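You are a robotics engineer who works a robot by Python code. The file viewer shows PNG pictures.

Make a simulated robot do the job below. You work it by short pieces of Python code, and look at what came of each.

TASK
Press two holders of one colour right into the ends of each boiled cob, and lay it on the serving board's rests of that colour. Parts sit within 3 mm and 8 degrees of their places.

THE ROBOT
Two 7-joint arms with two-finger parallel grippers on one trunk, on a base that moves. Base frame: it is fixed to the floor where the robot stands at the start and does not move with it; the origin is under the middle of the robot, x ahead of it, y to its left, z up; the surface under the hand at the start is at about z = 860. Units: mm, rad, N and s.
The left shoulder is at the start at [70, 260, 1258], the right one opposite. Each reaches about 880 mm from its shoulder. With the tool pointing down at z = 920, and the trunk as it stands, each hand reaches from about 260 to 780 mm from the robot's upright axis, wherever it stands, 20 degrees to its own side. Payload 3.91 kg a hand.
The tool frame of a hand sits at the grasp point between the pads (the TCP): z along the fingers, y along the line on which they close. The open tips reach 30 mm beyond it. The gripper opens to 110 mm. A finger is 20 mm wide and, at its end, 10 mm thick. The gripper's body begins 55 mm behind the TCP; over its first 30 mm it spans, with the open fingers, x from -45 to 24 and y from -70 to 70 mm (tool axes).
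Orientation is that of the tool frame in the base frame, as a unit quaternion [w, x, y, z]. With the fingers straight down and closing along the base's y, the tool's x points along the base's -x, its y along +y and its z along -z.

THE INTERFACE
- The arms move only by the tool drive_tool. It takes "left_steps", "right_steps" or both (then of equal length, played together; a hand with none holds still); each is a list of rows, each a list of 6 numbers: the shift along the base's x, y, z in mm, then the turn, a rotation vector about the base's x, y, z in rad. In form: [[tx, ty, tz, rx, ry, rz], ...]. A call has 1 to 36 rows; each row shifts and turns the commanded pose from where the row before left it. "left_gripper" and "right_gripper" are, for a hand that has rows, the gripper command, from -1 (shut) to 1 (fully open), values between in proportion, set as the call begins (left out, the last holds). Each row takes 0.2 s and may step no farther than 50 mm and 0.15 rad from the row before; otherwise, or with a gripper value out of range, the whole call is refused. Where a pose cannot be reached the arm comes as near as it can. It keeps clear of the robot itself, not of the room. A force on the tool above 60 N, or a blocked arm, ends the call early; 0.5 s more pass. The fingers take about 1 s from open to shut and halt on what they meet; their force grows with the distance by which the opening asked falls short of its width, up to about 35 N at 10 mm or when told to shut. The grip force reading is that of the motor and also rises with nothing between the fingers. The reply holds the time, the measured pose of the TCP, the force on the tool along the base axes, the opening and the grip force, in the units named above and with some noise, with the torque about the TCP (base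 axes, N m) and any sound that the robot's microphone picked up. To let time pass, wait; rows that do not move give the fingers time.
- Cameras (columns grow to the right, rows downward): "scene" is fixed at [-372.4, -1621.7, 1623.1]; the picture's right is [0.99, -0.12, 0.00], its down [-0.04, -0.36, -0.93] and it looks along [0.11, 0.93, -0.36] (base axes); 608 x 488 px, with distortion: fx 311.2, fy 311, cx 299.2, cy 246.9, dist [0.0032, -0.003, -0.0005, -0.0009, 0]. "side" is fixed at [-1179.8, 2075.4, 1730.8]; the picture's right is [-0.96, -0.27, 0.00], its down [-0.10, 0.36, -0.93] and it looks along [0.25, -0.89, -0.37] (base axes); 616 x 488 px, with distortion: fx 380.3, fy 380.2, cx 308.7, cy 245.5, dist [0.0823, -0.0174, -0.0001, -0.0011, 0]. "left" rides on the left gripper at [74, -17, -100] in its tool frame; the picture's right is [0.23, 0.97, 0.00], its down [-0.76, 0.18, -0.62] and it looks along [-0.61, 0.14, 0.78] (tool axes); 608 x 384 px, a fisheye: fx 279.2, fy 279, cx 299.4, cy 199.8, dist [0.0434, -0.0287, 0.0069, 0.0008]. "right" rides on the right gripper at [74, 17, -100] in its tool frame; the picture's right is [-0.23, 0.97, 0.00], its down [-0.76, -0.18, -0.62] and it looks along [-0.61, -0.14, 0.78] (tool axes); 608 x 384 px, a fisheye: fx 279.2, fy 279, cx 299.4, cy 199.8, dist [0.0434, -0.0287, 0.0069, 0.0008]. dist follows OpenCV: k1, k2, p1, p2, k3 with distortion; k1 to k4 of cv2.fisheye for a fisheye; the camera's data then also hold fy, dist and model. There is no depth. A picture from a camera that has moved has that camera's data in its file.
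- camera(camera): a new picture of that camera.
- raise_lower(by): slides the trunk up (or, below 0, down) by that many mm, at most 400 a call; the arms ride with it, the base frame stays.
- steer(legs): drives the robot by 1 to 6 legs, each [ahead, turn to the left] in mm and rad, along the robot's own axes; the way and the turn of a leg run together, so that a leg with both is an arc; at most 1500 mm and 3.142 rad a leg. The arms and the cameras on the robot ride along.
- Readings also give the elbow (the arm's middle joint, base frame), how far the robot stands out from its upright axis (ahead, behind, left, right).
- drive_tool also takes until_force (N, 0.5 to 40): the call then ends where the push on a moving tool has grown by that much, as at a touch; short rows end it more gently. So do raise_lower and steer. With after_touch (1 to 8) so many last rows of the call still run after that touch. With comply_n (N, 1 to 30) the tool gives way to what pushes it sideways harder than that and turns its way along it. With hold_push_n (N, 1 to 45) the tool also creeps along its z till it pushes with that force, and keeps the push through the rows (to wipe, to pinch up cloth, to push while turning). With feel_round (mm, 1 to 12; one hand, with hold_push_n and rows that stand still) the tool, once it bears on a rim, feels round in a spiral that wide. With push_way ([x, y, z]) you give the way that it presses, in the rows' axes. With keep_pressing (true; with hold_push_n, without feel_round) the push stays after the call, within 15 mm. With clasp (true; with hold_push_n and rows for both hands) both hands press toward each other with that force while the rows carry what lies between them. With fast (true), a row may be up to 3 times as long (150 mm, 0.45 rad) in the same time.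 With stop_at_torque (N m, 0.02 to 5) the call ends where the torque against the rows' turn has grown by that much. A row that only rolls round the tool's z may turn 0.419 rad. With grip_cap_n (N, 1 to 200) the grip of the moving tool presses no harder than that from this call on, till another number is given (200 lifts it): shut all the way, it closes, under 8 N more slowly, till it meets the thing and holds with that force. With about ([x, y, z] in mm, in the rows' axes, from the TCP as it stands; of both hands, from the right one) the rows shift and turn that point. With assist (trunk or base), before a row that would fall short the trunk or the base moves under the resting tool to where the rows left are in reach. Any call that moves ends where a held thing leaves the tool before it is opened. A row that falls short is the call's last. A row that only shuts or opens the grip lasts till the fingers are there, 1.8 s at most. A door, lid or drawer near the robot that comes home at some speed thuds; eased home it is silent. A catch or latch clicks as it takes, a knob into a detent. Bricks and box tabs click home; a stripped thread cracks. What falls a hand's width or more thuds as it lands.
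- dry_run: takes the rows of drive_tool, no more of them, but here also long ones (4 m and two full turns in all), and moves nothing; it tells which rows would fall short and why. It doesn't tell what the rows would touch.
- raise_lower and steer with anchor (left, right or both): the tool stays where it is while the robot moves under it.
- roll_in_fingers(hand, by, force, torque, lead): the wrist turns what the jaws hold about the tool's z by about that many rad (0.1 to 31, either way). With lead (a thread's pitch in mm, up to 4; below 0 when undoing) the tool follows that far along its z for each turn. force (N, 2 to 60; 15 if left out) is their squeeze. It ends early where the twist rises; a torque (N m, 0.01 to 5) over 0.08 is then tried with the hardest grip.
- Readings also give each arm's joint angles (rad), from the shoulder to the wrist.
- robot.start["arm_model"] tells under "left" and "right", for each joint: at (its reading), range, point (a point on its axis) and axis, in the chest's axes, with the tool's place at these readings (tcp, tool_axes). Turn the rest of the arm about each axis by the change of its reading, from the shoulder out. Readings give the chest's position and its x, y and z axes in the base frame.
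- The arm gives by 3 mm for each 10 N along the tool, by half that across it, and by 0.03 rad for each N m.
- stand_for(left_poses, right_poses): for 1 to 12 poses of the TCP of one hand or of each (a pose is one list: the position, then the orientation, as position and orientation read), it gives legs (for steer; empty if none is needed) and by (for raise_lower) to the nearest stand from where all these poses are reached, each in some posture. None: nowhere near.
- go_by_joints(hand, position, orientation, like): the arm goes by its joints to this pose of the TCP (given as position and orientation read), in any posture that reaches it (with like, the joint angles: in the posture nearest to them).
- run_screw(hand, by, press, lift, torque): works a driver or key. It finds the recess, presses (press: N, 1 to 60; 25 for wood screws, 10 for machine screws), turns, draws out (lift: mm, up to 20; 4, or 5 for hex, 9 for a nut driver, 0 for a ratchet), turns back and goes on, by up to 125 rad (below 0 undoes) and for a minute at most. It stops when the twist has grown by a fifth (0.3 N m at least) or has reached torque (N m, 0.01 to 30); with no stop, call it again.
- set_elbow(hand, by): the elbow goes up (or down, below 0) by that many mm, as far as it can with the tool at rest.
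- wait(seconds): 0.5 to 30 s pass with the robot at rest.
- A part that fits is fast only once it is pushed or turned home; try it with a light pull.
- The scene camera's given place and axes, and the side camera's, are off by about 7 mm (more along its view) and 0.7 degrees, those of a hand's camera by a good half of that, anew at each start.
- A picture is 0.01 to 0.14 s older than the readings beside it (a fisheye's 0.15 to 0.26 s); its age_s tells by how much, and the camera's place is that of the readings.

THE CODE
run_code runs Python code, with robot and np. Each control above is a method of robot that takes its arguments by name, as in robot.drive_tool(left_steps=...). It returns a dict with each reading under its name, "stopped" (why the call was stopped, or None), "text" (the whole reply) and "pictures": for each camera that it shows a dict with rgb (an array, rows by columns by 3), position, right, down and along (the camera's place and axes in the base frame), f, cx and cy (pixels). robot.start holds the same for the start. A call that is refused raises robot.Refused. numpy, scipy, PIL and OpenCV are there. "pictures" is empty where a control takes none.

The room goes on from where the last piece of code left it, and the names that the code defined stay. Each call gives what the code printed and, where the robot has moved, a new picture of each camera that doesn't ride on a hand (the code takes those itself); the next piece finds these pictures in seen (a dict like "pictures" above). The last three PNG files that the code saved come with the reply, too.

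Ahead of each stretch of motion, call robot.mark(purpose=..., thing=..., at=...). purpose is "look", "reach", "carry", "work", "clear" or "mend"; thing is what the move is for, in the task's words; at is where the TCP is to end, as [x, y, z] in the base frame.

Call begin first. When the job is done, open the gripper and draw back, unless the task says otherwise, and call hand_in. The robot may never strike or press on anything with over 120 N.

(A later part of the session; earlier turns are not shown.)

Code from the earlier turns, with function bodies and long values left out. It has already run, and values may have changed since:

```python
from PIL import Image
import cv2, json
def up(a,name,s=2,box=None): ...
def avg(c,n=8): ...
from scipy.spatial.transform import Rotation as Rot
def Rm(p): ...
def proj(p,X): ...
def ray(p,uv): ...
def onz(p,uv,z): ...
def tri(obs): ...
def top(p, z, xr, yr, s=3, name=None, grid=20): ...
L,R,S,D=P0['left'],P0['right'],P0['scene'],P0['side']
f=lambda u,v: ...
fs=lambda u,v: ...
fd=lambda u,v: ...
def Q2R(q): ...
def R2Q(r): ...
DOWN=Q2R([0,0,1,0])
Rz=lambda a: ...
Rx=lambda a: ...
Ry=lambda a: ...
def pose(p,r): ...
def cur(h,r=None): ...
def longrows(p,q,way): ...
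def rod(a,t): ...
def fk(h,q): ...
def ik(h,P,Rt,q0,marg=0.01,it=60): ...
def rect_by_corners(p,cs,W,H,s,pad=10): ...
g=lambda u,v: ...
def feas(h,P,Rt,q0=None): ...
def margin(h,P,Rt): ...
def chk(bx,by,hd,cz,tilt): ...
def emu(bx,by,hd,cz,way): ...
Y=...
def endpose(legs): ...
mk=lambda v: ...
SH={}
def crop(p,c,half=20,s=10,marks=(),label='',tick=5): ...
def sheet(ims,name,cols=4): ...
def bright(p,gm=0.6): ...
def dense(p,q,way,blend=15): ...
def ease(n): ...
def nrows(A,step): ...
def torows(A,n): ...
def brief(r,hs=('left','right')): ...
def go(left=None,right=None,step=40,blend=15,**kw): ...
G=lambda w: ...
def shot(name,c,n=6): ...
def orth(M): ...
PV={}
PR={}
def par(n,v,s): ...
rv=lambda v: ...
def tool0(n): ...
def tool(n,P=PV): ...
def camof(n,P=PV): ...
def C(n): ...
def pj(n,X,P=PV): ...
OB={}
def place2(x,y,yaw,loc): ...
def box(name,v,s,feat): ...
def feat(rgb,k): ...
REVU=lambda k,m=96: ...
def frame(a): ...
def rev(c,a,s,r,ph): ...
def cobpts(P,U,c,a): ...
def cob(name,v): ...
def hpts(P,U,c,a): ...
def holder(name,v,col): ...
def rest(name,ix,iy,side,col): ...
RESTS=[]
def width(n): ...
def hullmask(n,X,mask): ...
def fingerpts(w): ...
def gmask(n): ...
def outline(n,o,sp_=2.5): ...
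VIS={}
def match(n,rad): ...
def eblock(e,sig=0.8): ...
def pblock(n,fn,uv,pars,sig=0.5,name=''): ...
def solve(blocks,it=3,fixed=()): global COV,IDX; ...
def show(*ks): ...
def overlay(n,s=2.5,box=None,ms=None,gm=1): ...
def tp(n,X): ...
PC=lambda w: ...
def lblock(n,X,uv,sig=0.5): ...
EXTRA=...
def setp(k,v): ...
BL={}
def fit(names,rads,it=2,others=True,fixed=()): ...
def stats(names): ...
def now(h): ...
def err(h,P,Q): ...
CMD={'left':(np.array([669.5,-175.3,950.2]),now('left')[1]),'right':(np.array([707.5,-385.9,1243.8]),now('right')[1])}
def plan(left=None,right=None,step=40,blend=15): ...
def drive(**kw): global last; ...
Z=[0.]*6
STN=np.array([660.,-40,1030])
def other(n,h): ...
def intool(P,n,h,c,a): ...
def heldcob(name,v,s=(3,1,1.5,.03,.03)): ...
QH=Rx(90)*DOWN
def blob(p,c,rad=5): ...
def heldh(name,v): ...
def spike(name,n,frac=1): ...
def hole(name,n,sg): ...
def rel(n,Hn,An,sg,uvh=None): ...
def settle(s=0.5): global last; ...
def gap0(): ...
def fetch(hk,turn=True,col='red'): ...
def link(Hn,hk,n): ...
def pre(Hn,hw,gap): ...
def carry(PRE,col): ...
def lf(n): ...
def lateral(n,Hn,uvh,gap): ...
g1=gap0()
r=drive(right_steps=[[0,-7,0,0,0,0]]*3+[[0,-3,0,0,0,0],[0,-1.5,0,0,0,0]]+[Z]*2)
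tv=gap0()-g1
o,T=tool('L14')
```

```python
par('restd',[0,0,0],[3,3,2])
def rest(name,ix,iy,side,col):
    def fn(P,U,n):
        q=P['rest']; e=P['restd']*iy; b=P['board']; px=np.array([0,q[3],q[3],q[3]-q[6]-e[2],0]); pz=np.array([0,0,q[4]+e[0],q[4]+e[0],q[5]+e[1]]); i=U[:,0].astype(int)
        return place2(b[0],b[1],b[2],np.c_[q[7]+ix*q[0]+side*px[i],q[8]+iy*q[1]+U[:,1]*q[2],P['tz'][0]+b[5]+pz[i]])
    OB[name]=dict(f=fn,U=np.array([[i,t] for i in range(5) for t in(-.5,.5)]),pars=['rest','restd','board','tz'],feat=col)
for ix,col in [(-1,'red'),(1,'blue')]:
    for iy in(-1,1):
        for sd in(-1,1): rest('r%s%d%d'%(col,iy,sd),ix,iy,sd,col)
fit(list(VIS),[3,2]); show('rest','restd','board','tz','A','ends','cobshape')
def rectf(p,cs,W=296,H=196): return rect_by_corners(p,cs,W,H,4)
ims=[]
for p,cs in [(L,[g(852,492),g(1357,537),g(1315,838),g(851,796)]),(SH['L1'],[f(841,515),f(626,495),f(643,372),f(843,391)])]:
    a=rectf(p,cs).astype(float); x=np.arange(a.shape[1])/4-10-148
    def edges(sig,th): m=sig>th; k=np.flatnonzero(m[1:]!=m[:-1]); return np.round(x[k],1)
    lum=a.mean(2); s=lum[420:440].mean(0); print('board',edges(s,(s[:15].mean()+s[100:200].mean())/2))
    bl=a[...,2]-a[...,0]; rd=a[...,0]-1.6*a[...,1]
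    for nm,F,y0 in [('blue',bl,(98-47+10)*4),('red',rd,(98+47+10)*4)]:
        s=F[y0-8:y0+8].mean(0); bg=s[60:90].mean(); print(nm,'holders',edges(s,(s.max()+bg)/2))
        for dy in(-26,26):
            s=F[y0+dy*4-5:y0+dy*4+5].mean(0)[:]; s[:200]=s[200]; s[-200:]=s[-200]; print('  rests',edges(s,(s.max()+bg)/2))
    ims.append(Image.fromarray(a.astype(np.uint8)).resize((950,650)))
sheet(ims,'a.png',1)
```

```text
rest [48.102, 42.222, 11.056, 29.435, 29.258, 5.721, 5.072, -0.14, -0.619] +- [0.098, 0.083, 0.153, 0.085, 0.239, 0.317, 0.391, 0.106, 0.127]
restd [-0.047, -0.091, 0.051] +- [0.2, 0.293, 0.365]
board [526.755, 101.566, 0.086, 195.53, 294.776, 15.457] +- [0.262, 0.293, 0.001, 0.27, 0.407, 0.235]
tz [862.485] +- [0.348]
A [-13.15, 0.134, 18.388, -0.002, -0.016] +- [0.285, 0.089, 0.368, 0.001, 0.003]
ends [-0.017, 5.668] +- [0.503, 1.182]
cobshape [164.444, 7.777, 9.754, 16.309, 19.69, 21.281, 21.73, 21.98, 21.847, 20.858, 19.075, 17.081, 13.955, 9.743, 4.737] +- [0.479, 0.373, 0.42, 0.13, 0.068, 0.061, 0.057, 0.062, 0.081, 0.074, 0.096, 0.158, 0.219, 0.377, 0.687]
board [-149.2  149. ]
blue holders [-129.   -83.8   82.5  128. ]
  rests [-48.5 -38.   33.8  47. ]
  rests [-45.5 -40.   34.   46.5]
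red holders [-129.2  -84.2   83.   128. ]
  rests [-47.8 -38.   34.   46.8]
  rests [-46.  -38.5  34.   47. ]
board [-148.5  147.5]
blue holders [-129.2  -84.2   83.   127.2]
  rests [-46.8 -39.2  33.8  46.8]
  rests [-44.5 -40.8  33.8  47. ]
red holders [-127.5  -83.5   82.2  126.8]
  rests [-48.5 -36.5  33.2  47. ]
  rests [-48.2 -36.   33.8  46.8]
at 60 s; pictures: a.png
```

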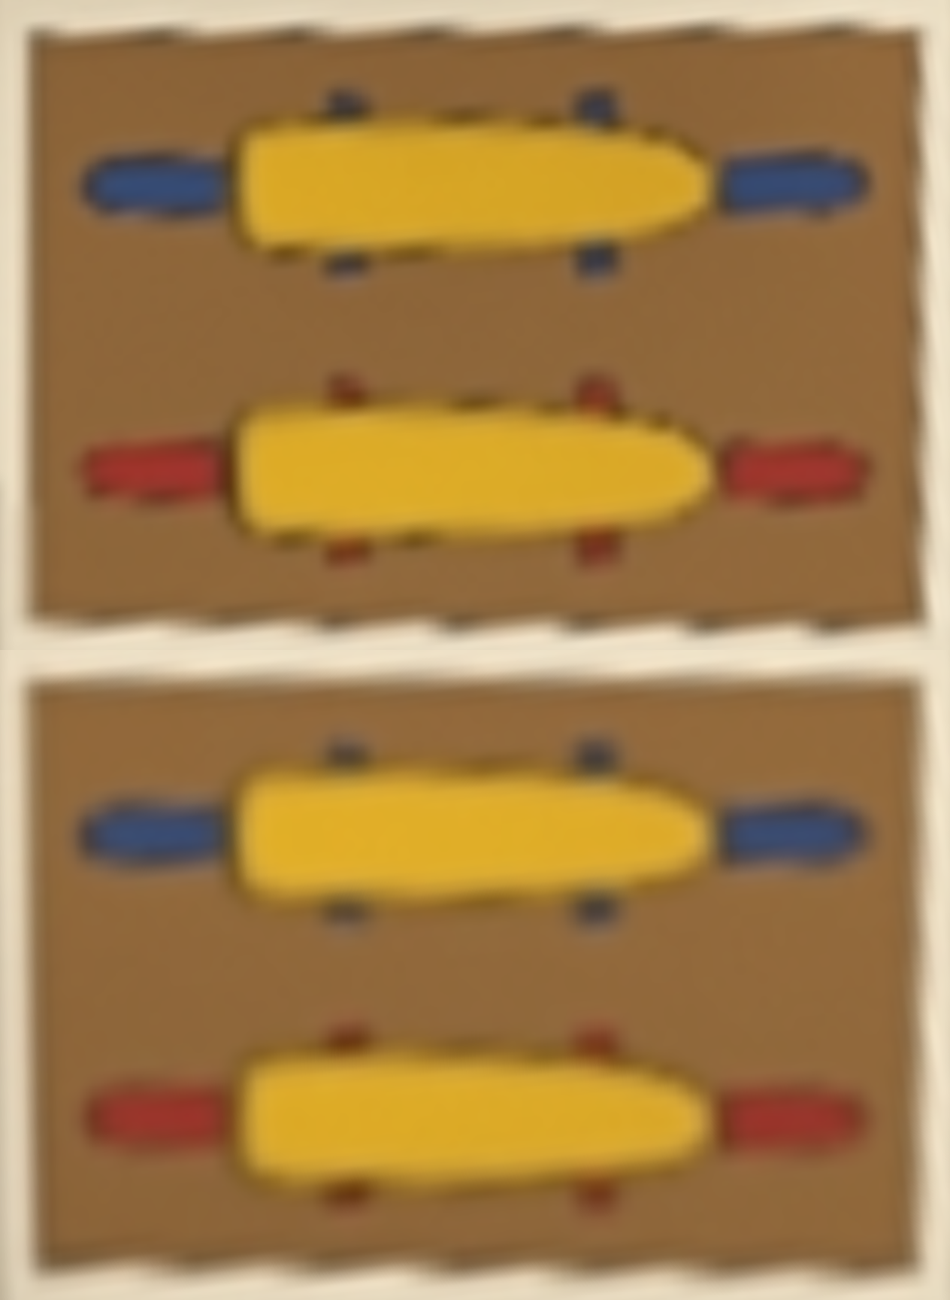

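```python
def seat(ix):
    q=PV['rest']; b=PV['board']; return place2(b[0],b[1],b[2],np.array([[q[7]+ix*q[0],q[8],PV['tz'][0]+b[5]+q[5]+28.5]]))[0],b[2]
def cobmid(An):
    q=PV[An]; a=np.array([-1,q[3],q[4]]); return q[:3]+a*(85-PV['cobshape'][0]/2-PV['ends'][0])
def placepose(An,ix,tilt,pitch=-0.028):
    c,yaw=seat(ix); q=PV[An]
    Q=Rz(np.degrees(yaw))*Rx(-np.degrees(pitch))*Ry(tilt)*Y(-90)*Rot.from_rotvec([0,-q[4],q[3]])
    print('axis',np.round(Q.apply([-1,q[3],q[4]]),3).tolist(),'seat',c,'mid in tool',cobmid(An))
    return c-Q.apply(cobmid(An)),Q
PP,QP=placepose('A',-1,10); print(PP)
CMD['left']=(np.array([661.5,-37.3,1029.5]),now('left')[1]); CMD['right']=(np.array([663.2,-177.6,1011.5]),now('right')[1])
h=PV['h4'][:2]; p=CMD['right'][0]; pl_=CMD['left'][0]
RW=[h[0]-25,h[1]-25,1010]
lw=[(pl_+[0,40,0],Y(-90)),([560,85,1000],Rz(3)*Ry(7)*Y(-90)),(PP+[3,0,40],QP),(PP+[0,0,20],QP)]
rw=[(p+[0,-70,0],QH),([(p[0]+h[0])/2,-310,1025],Rx(42)*DOWN),(RW,Y(0))]
rows=plan(left=lw,right=rw,step=36,blend=12); print(len(rows['left_steps'])); print(robot.dry_run(**rows)['text'])
c2=PV['cob2']; g2=[c2[0],c2[1]+13,904.5]
lw2=lw+[(PP,QP),(PP+[8,0,50],QP),([620,0,1000],Y(-90)),([g2[0],g2[1],960],Y(-90)),(g2,Y(-90)),([g2[0],g2[1],975],Y(-90)),([690,-110,1010],Y(-180)),(STN,Y(-270)),(STN,Y(-270)),(STN,Y(-270))]
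rw2=rw+[(RW,Y(0))]*9+[([h[0],h[1],975],Y(0)),([h[0]+1,h[1],929],Y(0))]
print(robot.dry_run(left_steps=longrows(*CMD['left'],lw2),right_steps=longrows(*CMD['right'],rw2))['text'])
```

```text
axis [0.086, -0.996, -0.028] seat [478.75  96.79 912.16] mid in tool [-15.94   0.13  18.34]
[480.5  112.13 930.93]
17
every row is in reach
every row is in reach
at 60 s; pictures: scene, side
```

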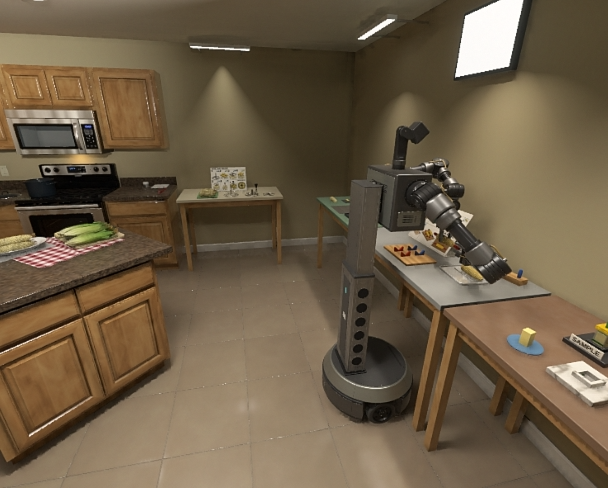

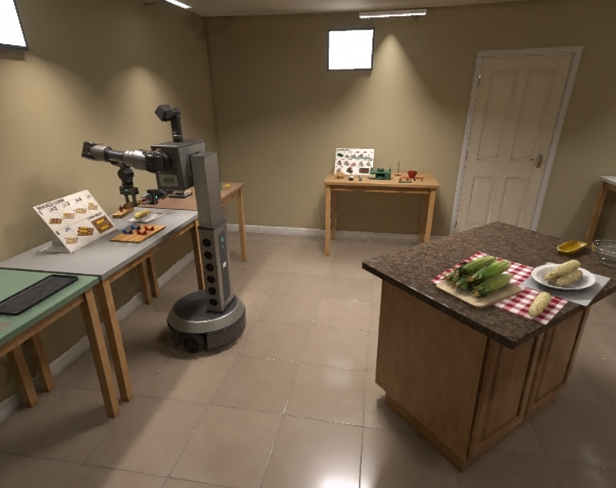

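```python
RW=[h[0]-3,h[1]-1,985]
rw=[(p+[0,-70,0],QH),([(p[0]+h[0])/2,-300,1025],Rx(42)*DOWN),([h[0]-12,h[1]-1,1005],Y(0)),(RW,Y(0))]
rw2=rw+[(RW,Y(0))]*8+[([h[0],h[1],975],Y(0)),([h[0]+1,h[1],929],Y(0))]
t=robot.dry_run(left_steps=longrows(*CMD['left'],lw2),right_steps=longrows(*CMD['right'],rw2))['text']; print(t); assert 'every row' in t
rows=plan(left=lw,right=rw,step=36,blend=10)
sep=np.cumsum(np.array(rows['left_steps'])[:4]-np.array(rows['right_steps'])[:4],0); print(sep)
assert sep[1,1]>35 and np.abs(sep[1,[0,2]]).max()<3
robot.mark(purpose='carry',thing='cob with red holders to the red rests',at=PP.tolist())
drive(**rows); settle(); err('left',PP+[0,0,20],QP); err('right',RW,Y(0))
shot('L24','left',8); shot('R24','right',8); VIS['L24']=['A','board']+RESTS; SH['L24']['ex']=[[(750,0),(920,0),(900,100),(750,100)]]
overlay('L24').save('l.png')
```

```text
every row is in reach
[[ -0.    20.63  -0.    -0.    -0.     0.  ]
 [ -0.08  61.86  -0.02  -0.    -0.     0.  ]
 [ -6.36 106.44  -1.06   0.02   0.     0.01]
 [-33.62 127.44  -5.52   0.13   0.01   0.01]]
t 64.5 stopped None chest z 1342.9 {"left joints allow a turn about the tool's z of": [4.887, -1.047], "right joints allow a turn about the tool's z of": [1.222, -5.585]}
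  left [482.0, 111.7, 949.5] [-0.075, 0.672, 0.735, -0.05] F [-0.5, -0.2, -2.4] T [0.01, -0.01, -0.01] w 42.0 g 34.6 q [ 1.48  0.41 -2.18  2.46 -1.16 -0.37  1.99]
  right [934.8, -318.1, 986.7] [0.003, 0.0, 1.0, -0.001] F [-0.4, -0.5, 0.1] T [-0.02, -0.03, 0.0] w 36.2 g 0.1 q [ 1.51  0.12 -2.04  0.58 -1.24  0.35  2.16]
t 65.0 stopped None chest z 1342.9 {'left_mean force': [-0.01, -0.1, -2.44], 'right_mean force': [0.32, 0.26, 0.14]}
  left [482.2, 111.8, 949.6] [-0.075, 0.672, 0.735, -0.05] F [0.5, -0.4, -3.0] T [0.04, -0.03, 0.0] w 42.0 g 34.3 q [ 1.48  0.41 -2.18  2.46 -1.16 -0.37  1.99]
  right [934.9, -317.8, 986.4] [0.003, 0.0, 1.0, -0.002] F [-1.3, 0.4, 0.5] T [-0.01, 0.02, 0.01] w 36.2 g 0.1 q [ 1.51  0.12 -2.04  0.58 -1.24  0.35  2.17]
  left now [481.13 110.14 950.98] err [ 0.63 -1.99  0.05] deg [-0.01 -0.02 -0.05]
  right now [ 935.53 -317.87  985.13] err [-1.73 -6.3   0.13] deg [-0.2  -0.36 -0.02]
at 65 s; pictures: scene, side, l.png
```

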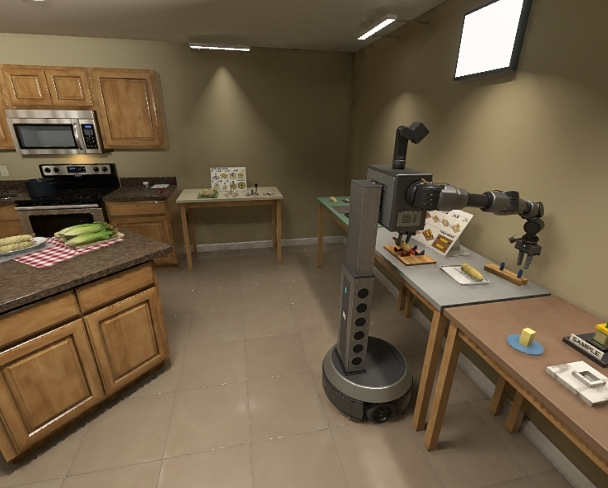

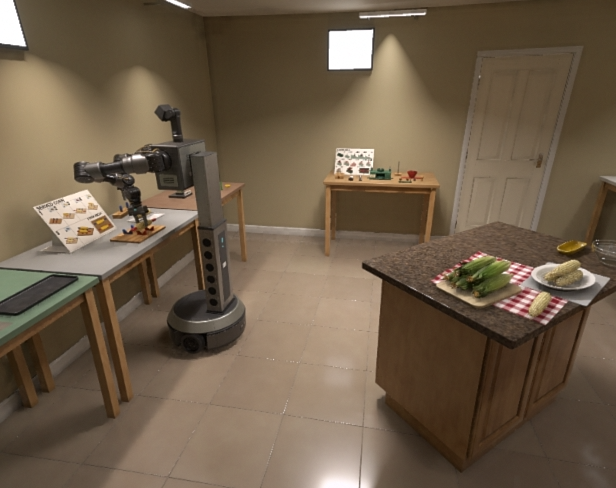

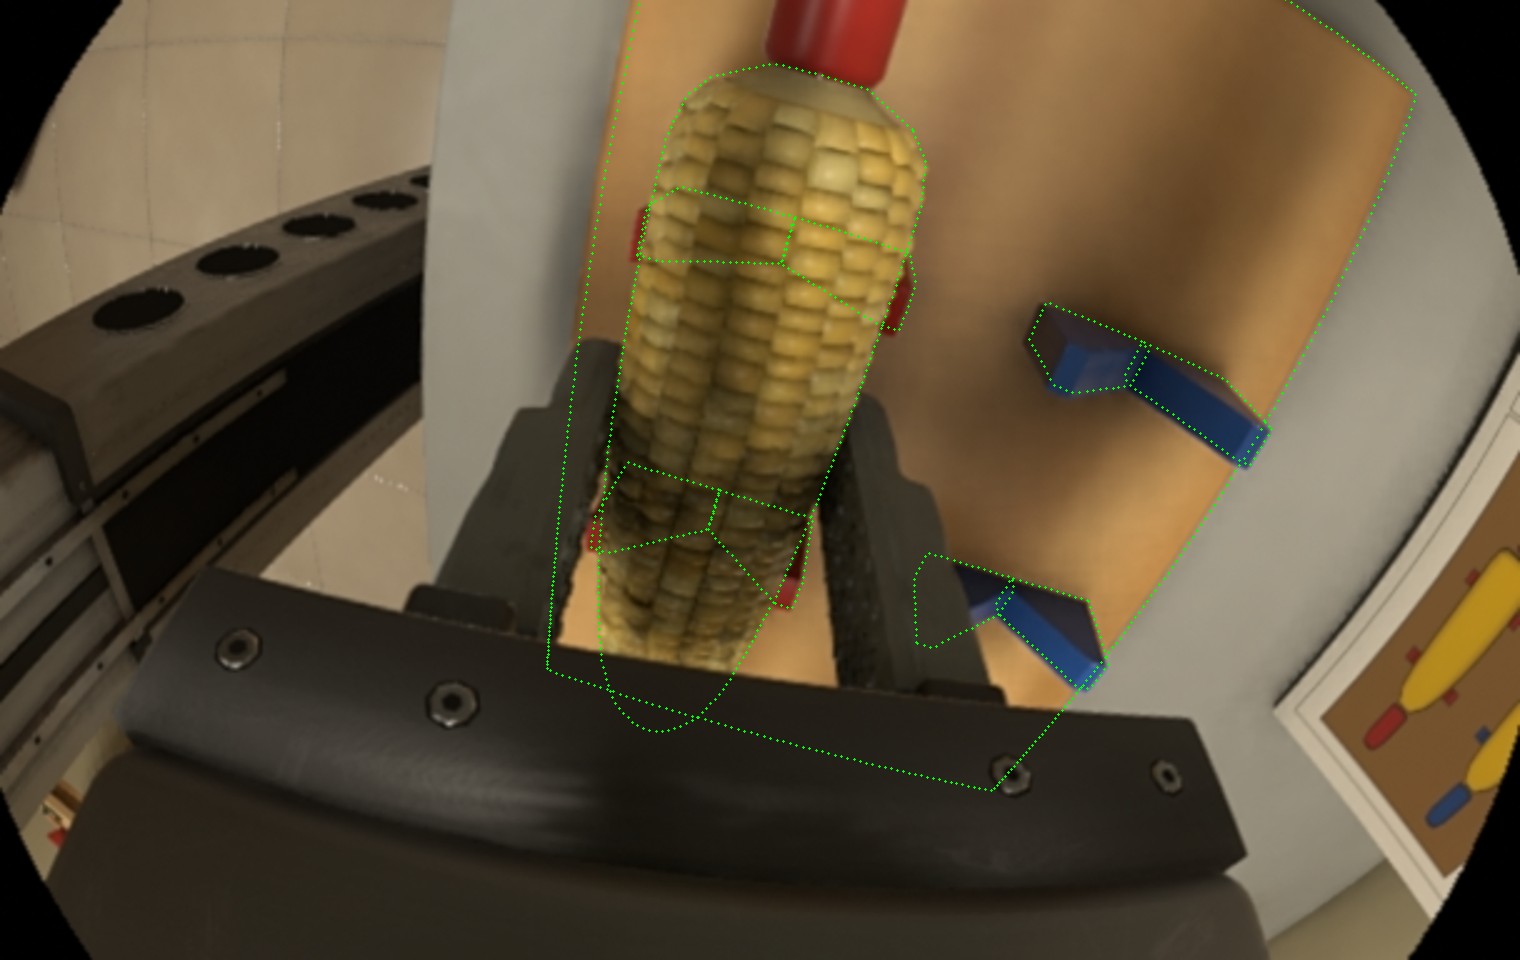

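```python
CMD['right']=(np.array([935.2,-317.8,985.8]),now('right')[1])
def fit(names,rads,it=2,others=True,fixed=()):
    for rad in rads:
        for n in names: BL[n]=[eblock(e) for e in match(n,rad) if e['o'] not in SH[n].get('skip',[])]
        solve(EXTRA+[b for n in (BL if others else names) for b in BL[n]],it,fixed)
def offs(n,An,ix):
    o,T=tool(n); c,yaw=seat(ix); d=o+T@cobmid(An)-c; q=PV[An]
    print(n,'cob middle - seat: base',d,'board axes',Rz(-np.degrees(yaw)).apply(d),'axis',np.round(Rz(-np.degrees(yaw)).apply(T@np.array([-1,q[3],q[4]])),3).tolist()); return d
SH['L24']['skip']=['A']; PR['s_L24'][1][:]=[1.5,1.5,1.5,.002,.002,.002]
fit(['L24'],[5,3,2]); show('s_L24','rest','board','m_left','A'); d=offs('L24','A',-1)
print([(b['name'],len(b['res'](PV)),round(np.median(abs(b['res'](PV)))*.8,2)) for b in BL['L24']])
overlay('L24',4,(220,0,600,290)).save('l.png')
```

```text
s_L24 [1.013, 0.802, -1.357, -0.002, -0.004, -0.002] +- [0.312, 0.398, 0.305, 0.001, 0.001, 0.001]
rest [47.953, 42.074, 11.349, 29.522, 29.331, 5.683, 5.155, 0.082, -0.727] +- [0.079, 0.068, 0.111, 0.068, 0.196, 0.296, 0.34, 0.085, 0.105]
board [526.588, 101.585, 0.087, 195.539, 294.71, 15.546] +- [0.254, 0.277, 0.001, 0.25, 0.381, 0.232]
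m_left [0.39, 4.97, 3.91, 0.0, 0.001, -0.006] +- [0.211, 0.131, 0.35, 0.001, 0.001, 0.001]
A [-13.146, 0.122, 18.39, -0.002, -0.015] +- [0.284, 0.089, 0.366, 0.001, 0.003]
L24 cob middle - seat: base [ 1.47 -1.22 18.62] board axes [ 1.36 -1.34 18.62] axis [-0.003, -1.0, -0.026]
[('L24:board', 130, np.float64(0.12)), ('L24:rred-11', 13, np.float64(0.24)), ('L24:rred1-1', 11, np.float64(0.11)), ('L24:rred11', 13, np.float64(0.49)), ('L24:rblue-11', 43, np.float64(0.25)), ('L24:rblue1-1', 40, np.float64(0.43)), ('L24:rblue11', 47, np.float64(0.27))]
at 65 s; pictures: l.png
```

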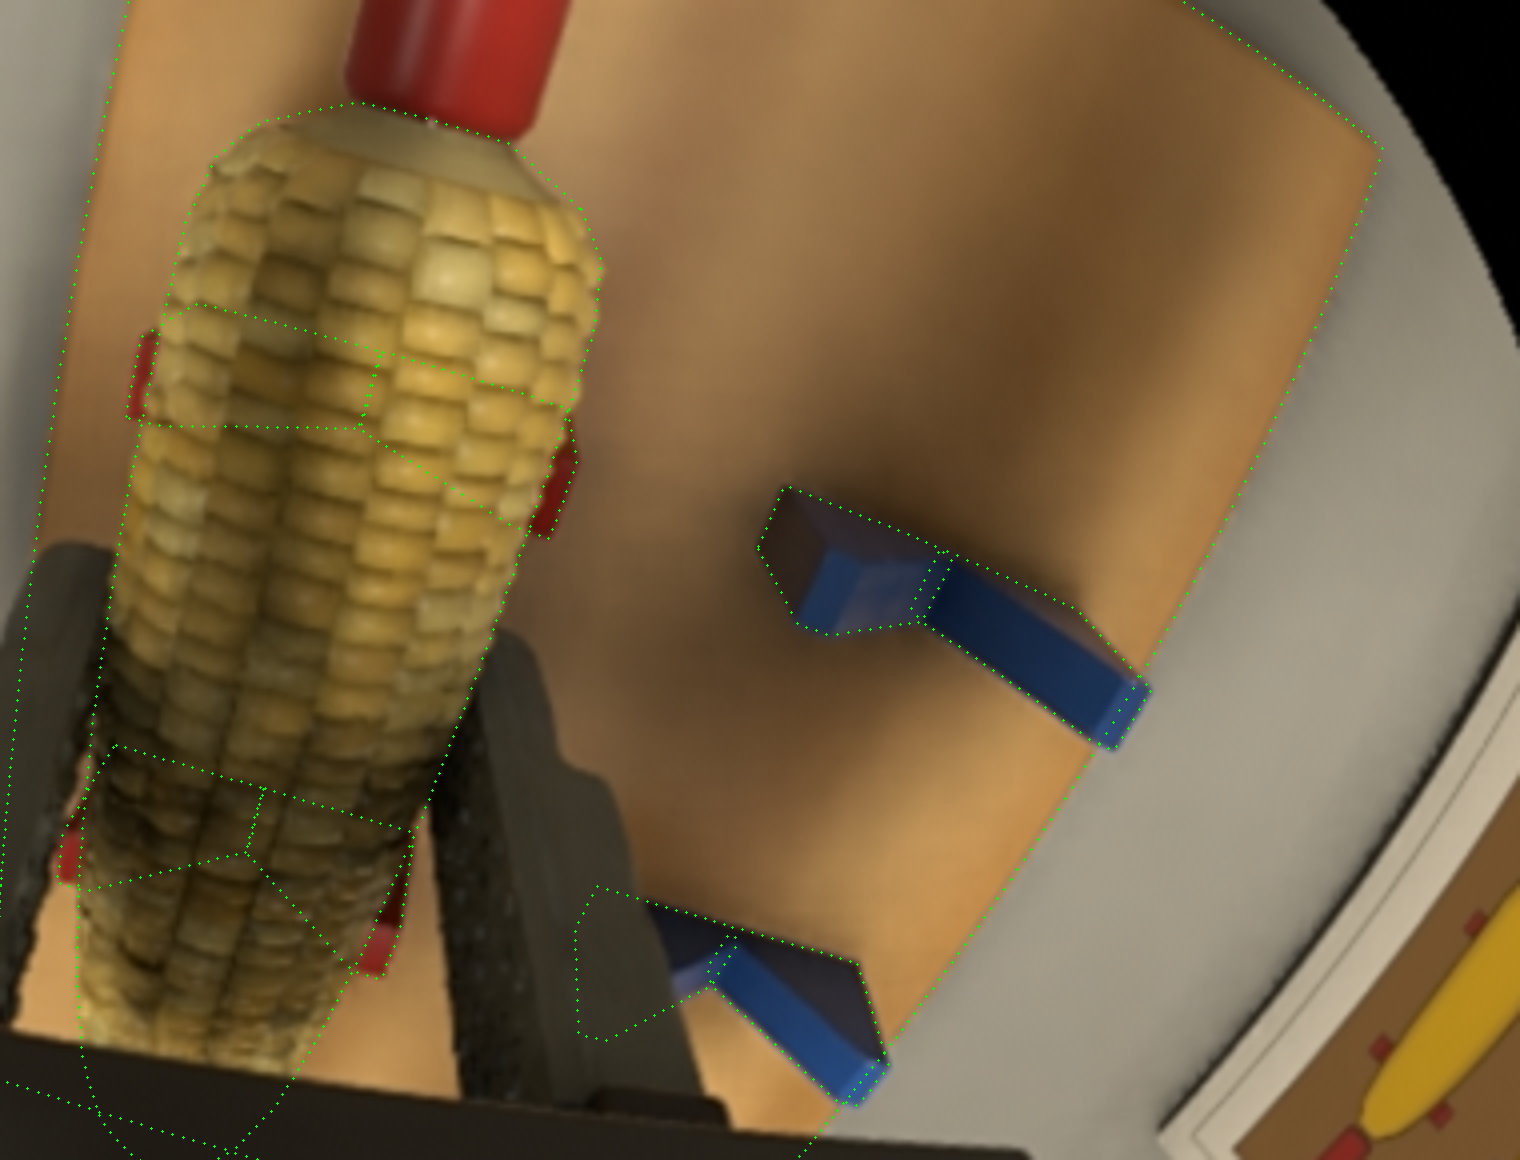

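```python
robot.mark(purpose='carry',thing='cob with red holders to the red rests',at=PP.tolist())
r=drive(left_steps=[[-0.8,0.8,-4,0,0,0],[-0.6,0.7,-5,0,0,0],[0,0,-4,0,0,0],[0,0,-2,0,0,0],Z,Z],until_force=4)
def lookseat(n,An,ix,ex=()):
    shot(n,'left',8); VIS[n]=[An,'board']+RESTS+list(ex); SH[n]['ex']=[[(750,0),(920,0),(900,100),(750,100)]]; SH[n]['skip']=[An]+list(ex); tool(n); PR['s_'+n][1][:]=[1.5,1.5,1.5,.002,.002,.002]
    fit([n],[5,3,2]); show('s_'+n); return offs(n,An,ix)
d=lookseat('L25','A',-1); overlay('L25',4,(220,0,600,290)).save('l.png')
```

```text
t 66.3 stopped None chest z 1341.6 {'left_mean force': [0.29, 0.05, -2.0], 'right_mean force': [0.11, -0.64, -0.34], "left joints allow a turn about the tool's z of": [4.887, -1.047]}
  left [478.6, 111.6, 935.9] [-0.074, 0.672, 0.735, -0.05] F [0.2, -0.9, -2.1] T [-0.01, 0.02, 0.03] w 42.0 g 34.9 q [ 1.45  0.41 -2.21  2.43 -1.14 -0.4   1.96]
  right [934.8, -317.7, 986.3] [0.003, 0.0, 1.0, -0.002] F [0.3, -0.5, 0.5] T [-0.01, 0.0, -0.02] w 36.2 g 0.0 q [ 1.52  0.12 -2.04  0.59 -1.24  0.35  2.17]
s_L25 [0.987, -0.556, -0.087, -0.0, -0.004, -0.0] +- [0.295, 0.373, 0.29, 0.001, 0.001, 0.001]
L25 cob middle - seat: base [-1.1  -0.69  5.05] board axes [-1.16 -0.6   5.05] axis [-0.002, -1.0, -0.026]
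at 66 s; pictures: scene, side, l.png
```

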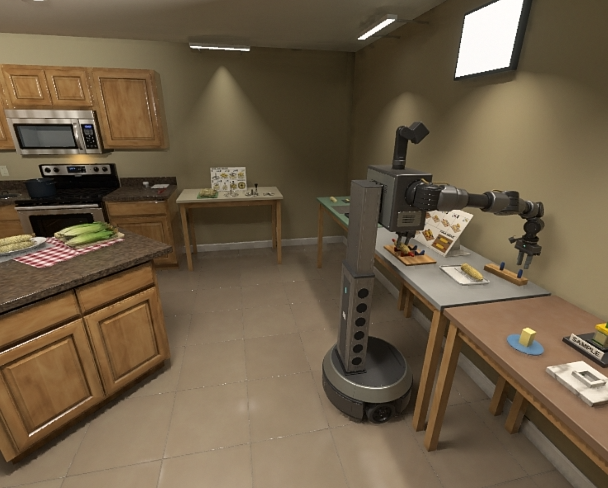

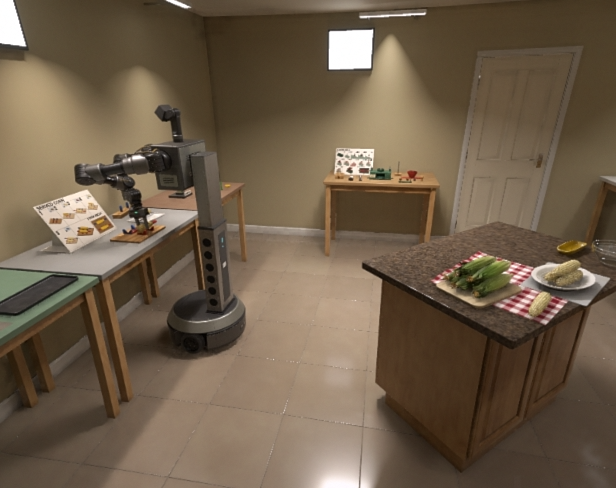

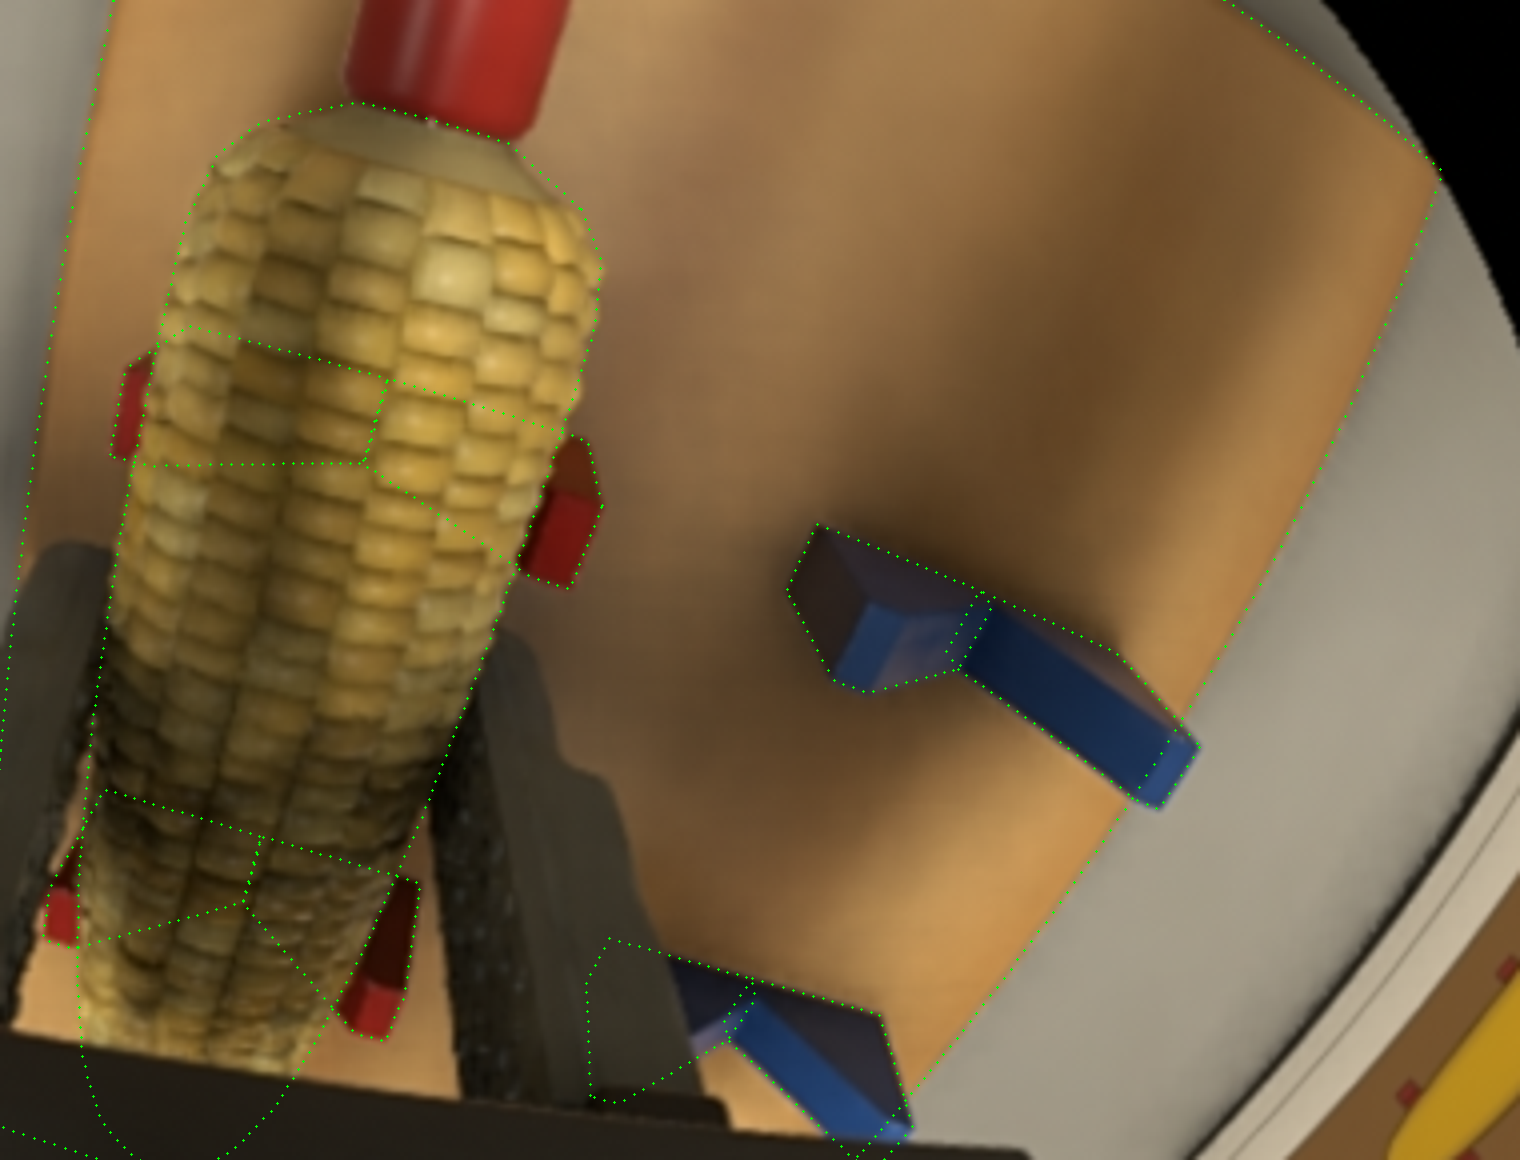

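```python
r=drive(left_steps=[[0.7,0.8,-1.5,0,0,0]]+[[0,0,-1.5,0,0,0]]*5,until_force=3.5); settle()
d=lookseat('L26','A',-1); overlay('L26',4,(220,0,600,290)).save('l.png')
```

```text
t 68.2 stopped stopped in row 6 (left hand): the force on the tool changed by as much as was asked; the commanded pose now lies on the row's line, as far along as the tool got chest z 1341.6 {"left joints allow a turn about the tool's z of": [4.887, -1.047], 'stopped in row 6 (left hand)': "the force on the tool changed by as much as was asked; the commanded pose now lies on the row's line, as far along as the tool got"}
  left [480.0, 113.6, 929.3] [-0.074, 0.672, 0.735, -0.05] F [-0.4, -0.1, -2.9] T [0.03, 0.0, 0.0] w 42.0 g 34.7 q [ 1.43  0.42 -2.21  2.41 -1.14 -0.41  1.93]
  right [934.7, -317.7, 986.3] [0.003, 0.0, 1.0, -0.002] F [-0.2, -0.3, -0.7] T [0.02, -0.03, 0.02] w 36.2 g 0.0 q [ 1.52  0.12 -2.04  0.59 -1.24  0.35  2.17]
  rebased left [479.65 114.11 930.21] rows would give [479.8  114.43 926.93]
t 68.7 stopped None chest z 1341.6 {'left_mean force': [-0.24, 0.25, -2.01], 'right_mean force': [-0.07, -0.1, -0.1]}
  left [480.0, 113.6, 929.3] [-0.075, 0.673, 0.734, -0.05] F [0.5, -0.6, -2.5] T [0.05, 0.01, 0.02] w 42.0 g 34.9 q [ 1.43  0.42 -2.21  2.41 -1.14 -0.41  1.93]
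  right [934.8, -317.7, 986.3] [0.003, 0.0, 1.0, -0.002] F [0.0, -0.4, -0.7] T [0.01, 0.0, 0.0] w 36.2 g 0.1 q [ 1.52  0.12 -2.04  0.59 -1.24  0.35  2.17]
s_L26 [0.883, -0.869, -0.889, -0.001, -0.002, -0.002] +- [0.286, 0.357, 0.282, 0.001, 0.001, 0.001]
L26 cob middle - seat: base [-0.22  0.99 -1.74] board axes [-0.14  1.01 -1.74] axis [-0.002, -1.0, -0.027]
at 69 s; pictures: scene, side, l.png
```

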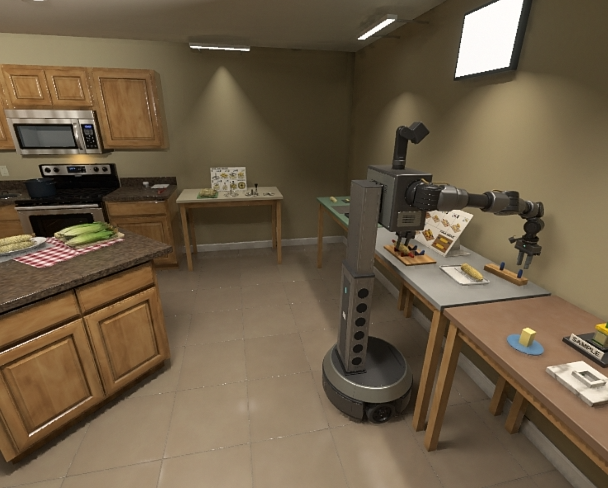

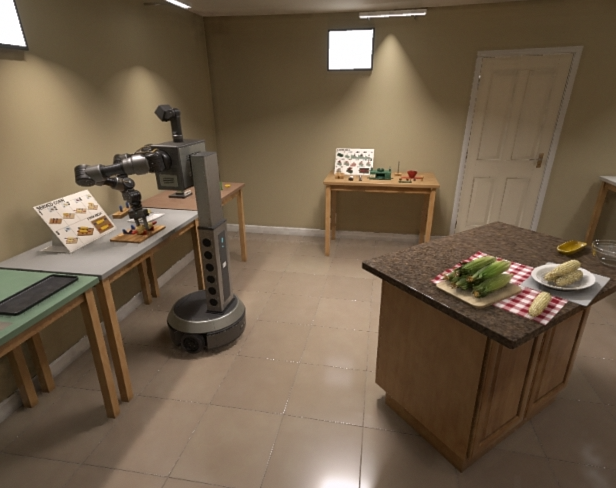

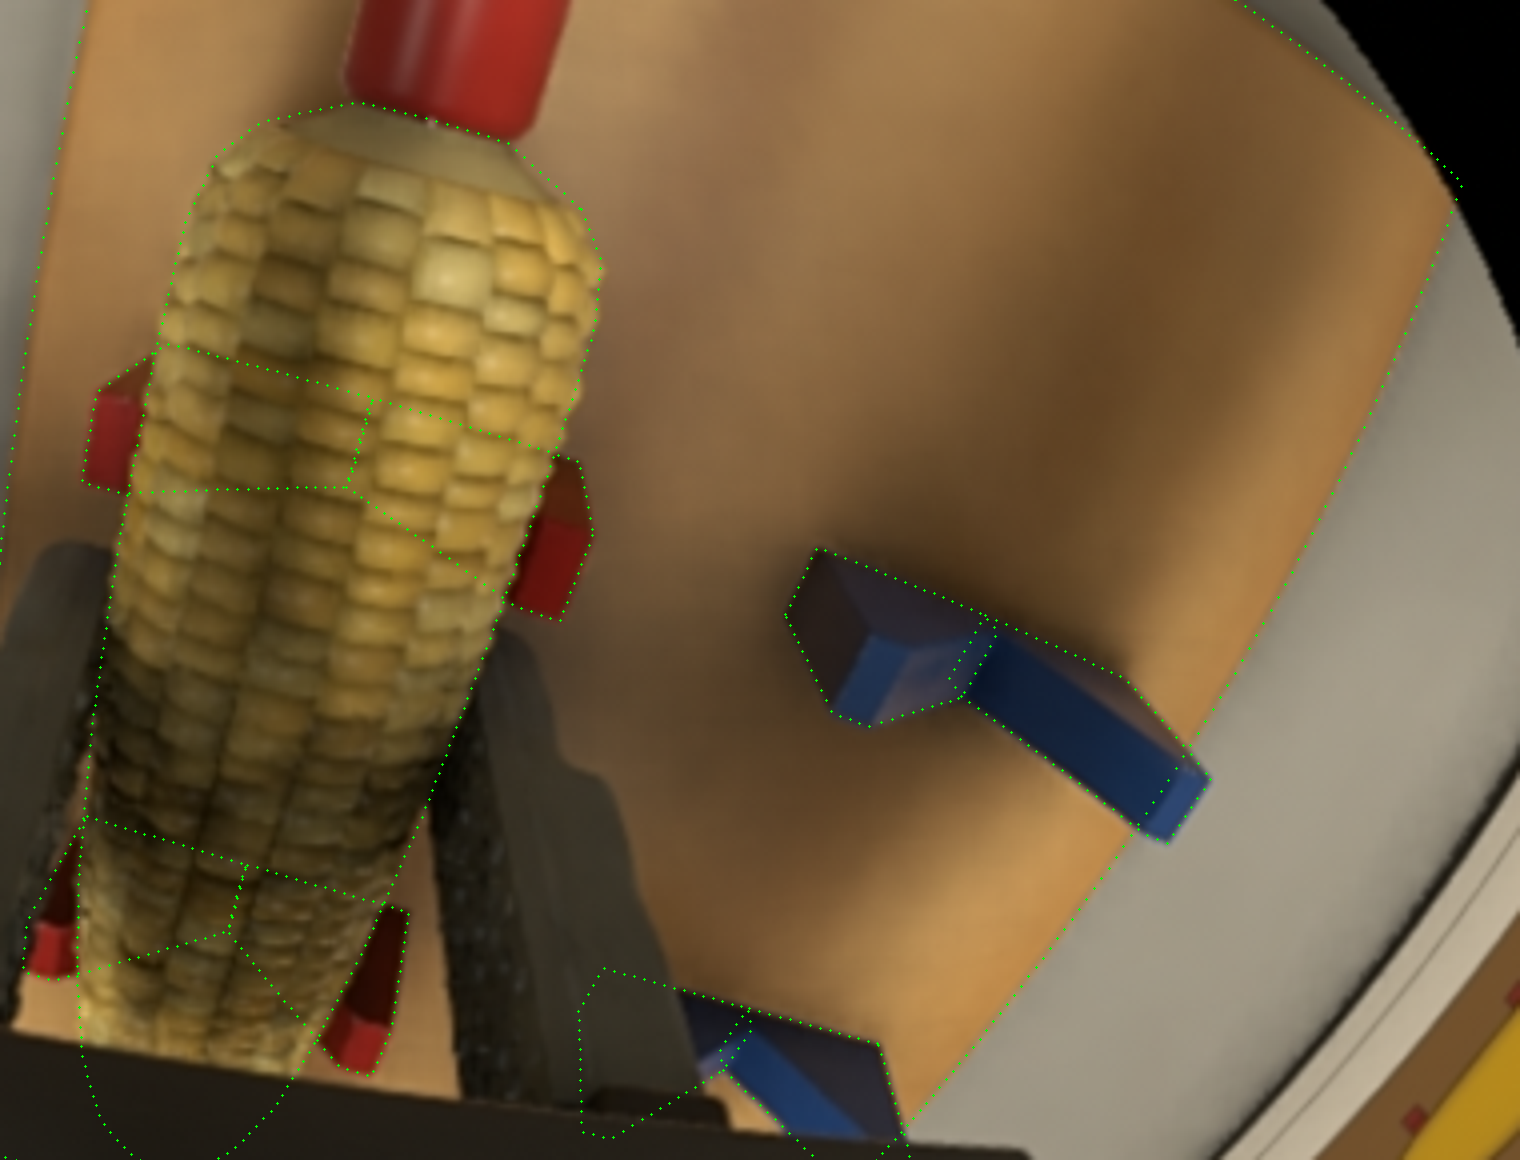

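```python
robot.mark(purpose='clear',thing='cob with red holders',at=(now('left')[0]+[8,0,55]).tolist())
r=drive(left_steps=[[0,-0.4,-0.4,0,0,0]],left_gripper=G(56)); settle()
def laid(name,ix):
    c,yaw=seat(ix); a=np.array([np.sin(yaw),-np.cos(yaw),0]); cob(name,list(c-2.8*a-[0,0,2])+[np.tan(yaw),-0.03])
laid('cobR',-1)
d=lookseat('L27','A',-1)
def flow(a,b,cs,hw=10):
    A=cv2.cvtColor(SH[a]['rgb'],cv2.COLOR_RGB2GRAY).astype(np.float32); B=cv2.cvtColor(SH[b]['rgb'],cv2.COLOR_RGB2GRAY).astype(np.float32)
    nm=lambda I:np.clip(128+400*(I/(cv2.GaussianBlur(I,(0,0),4)+1)-1),0,255).astype(np.uint8)
    p0=np.float32(cs).reshape(-1,1,2); p1,s_,e_=cv2.calcOpticalFlowPyrLK(nm(A),nm(B),p0,None,winSize=(2*hw+1,2*hw+1),maxLevel=1); return (p1-p0).reshape(-1,2)
print(flow('L26','L27',[(318,60),(310,95),(300,135),(290,175),(280,215),(270,250)]))
sheet([crop(SH[n],(300,140),(110,140),4) for n in ['L26','L27']],'l.png')
```

```text
t 69.2 stopped None chest z 1341.6 {"left joints allow a turn about the tool's z of": [4.887, -1.047]}
  left [480.0, 112.1, 929.5] [-0.075, 0.673, 0.734, -0.05] F [-0.2, 0.1, -0.6] T [-0.02, 0.01, 0.01] w 56.3 g 0.0 q [ 1.43  0.42 -2.21  2.41 -1.14 -0.41  1.93]
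  right [934.8, -317.9, 986.3] [0.003, 0.0, 1.0, -0.002] F [0.6, -0.6, -0.5] T [-0.03, 0.0, -0.02] w 36.2 g 0.0 q [ 1.52  0.12 -2.04  0.59 -1.24  0.35  2.17]
t 69.7 stopped None chest z 1341.6 {'left_mean force': [0.52, -0.08, 0.23], 'right_mean force': [0.09, -0.01, 0.09]}
  left [479.8, 112.2, 929.5] [-0.075, 0.673, 0.734, -0.05] F [0.3, -0.9, 0.0] T [0.02, 0.0, 0.01] w 56.3 g 0.1 q [ 1.43  0.42 -2.21  2.41 -1.14 -0.41  1.93]
  right [934.7, -317.8, 986.3] [0.003, 0.0, 1.0, -0.002] F [0.8, 0.7, 0.7] T [-0.01, 0.04, -0.01] w 36.2 g 0.0 q [ 1.52  0.12 -2.04  0.59 -1.24  0.35  2.17]
s_L27 [0.943, 0.088, -0.554, 0.0, -0.002, -0.001] +- [0.28, 0.348, 0.276, 0.001, 0.001, 0.001]
L27 cob middle - seat: base [-0.23  0.02 -1.95] board axes [-0.23  0.04 -1.95] axis [-0.002, -1.0, -0.027]
[[-3.77 -2.63]
 [-4.07 -2.37]
 [-3.55 -1.74]
 [-3.09 -1.78]
 [-2.52 -1.63]
 [-1.97 -1.15]]
at 70 s; pictures: scene, side, l.png
```

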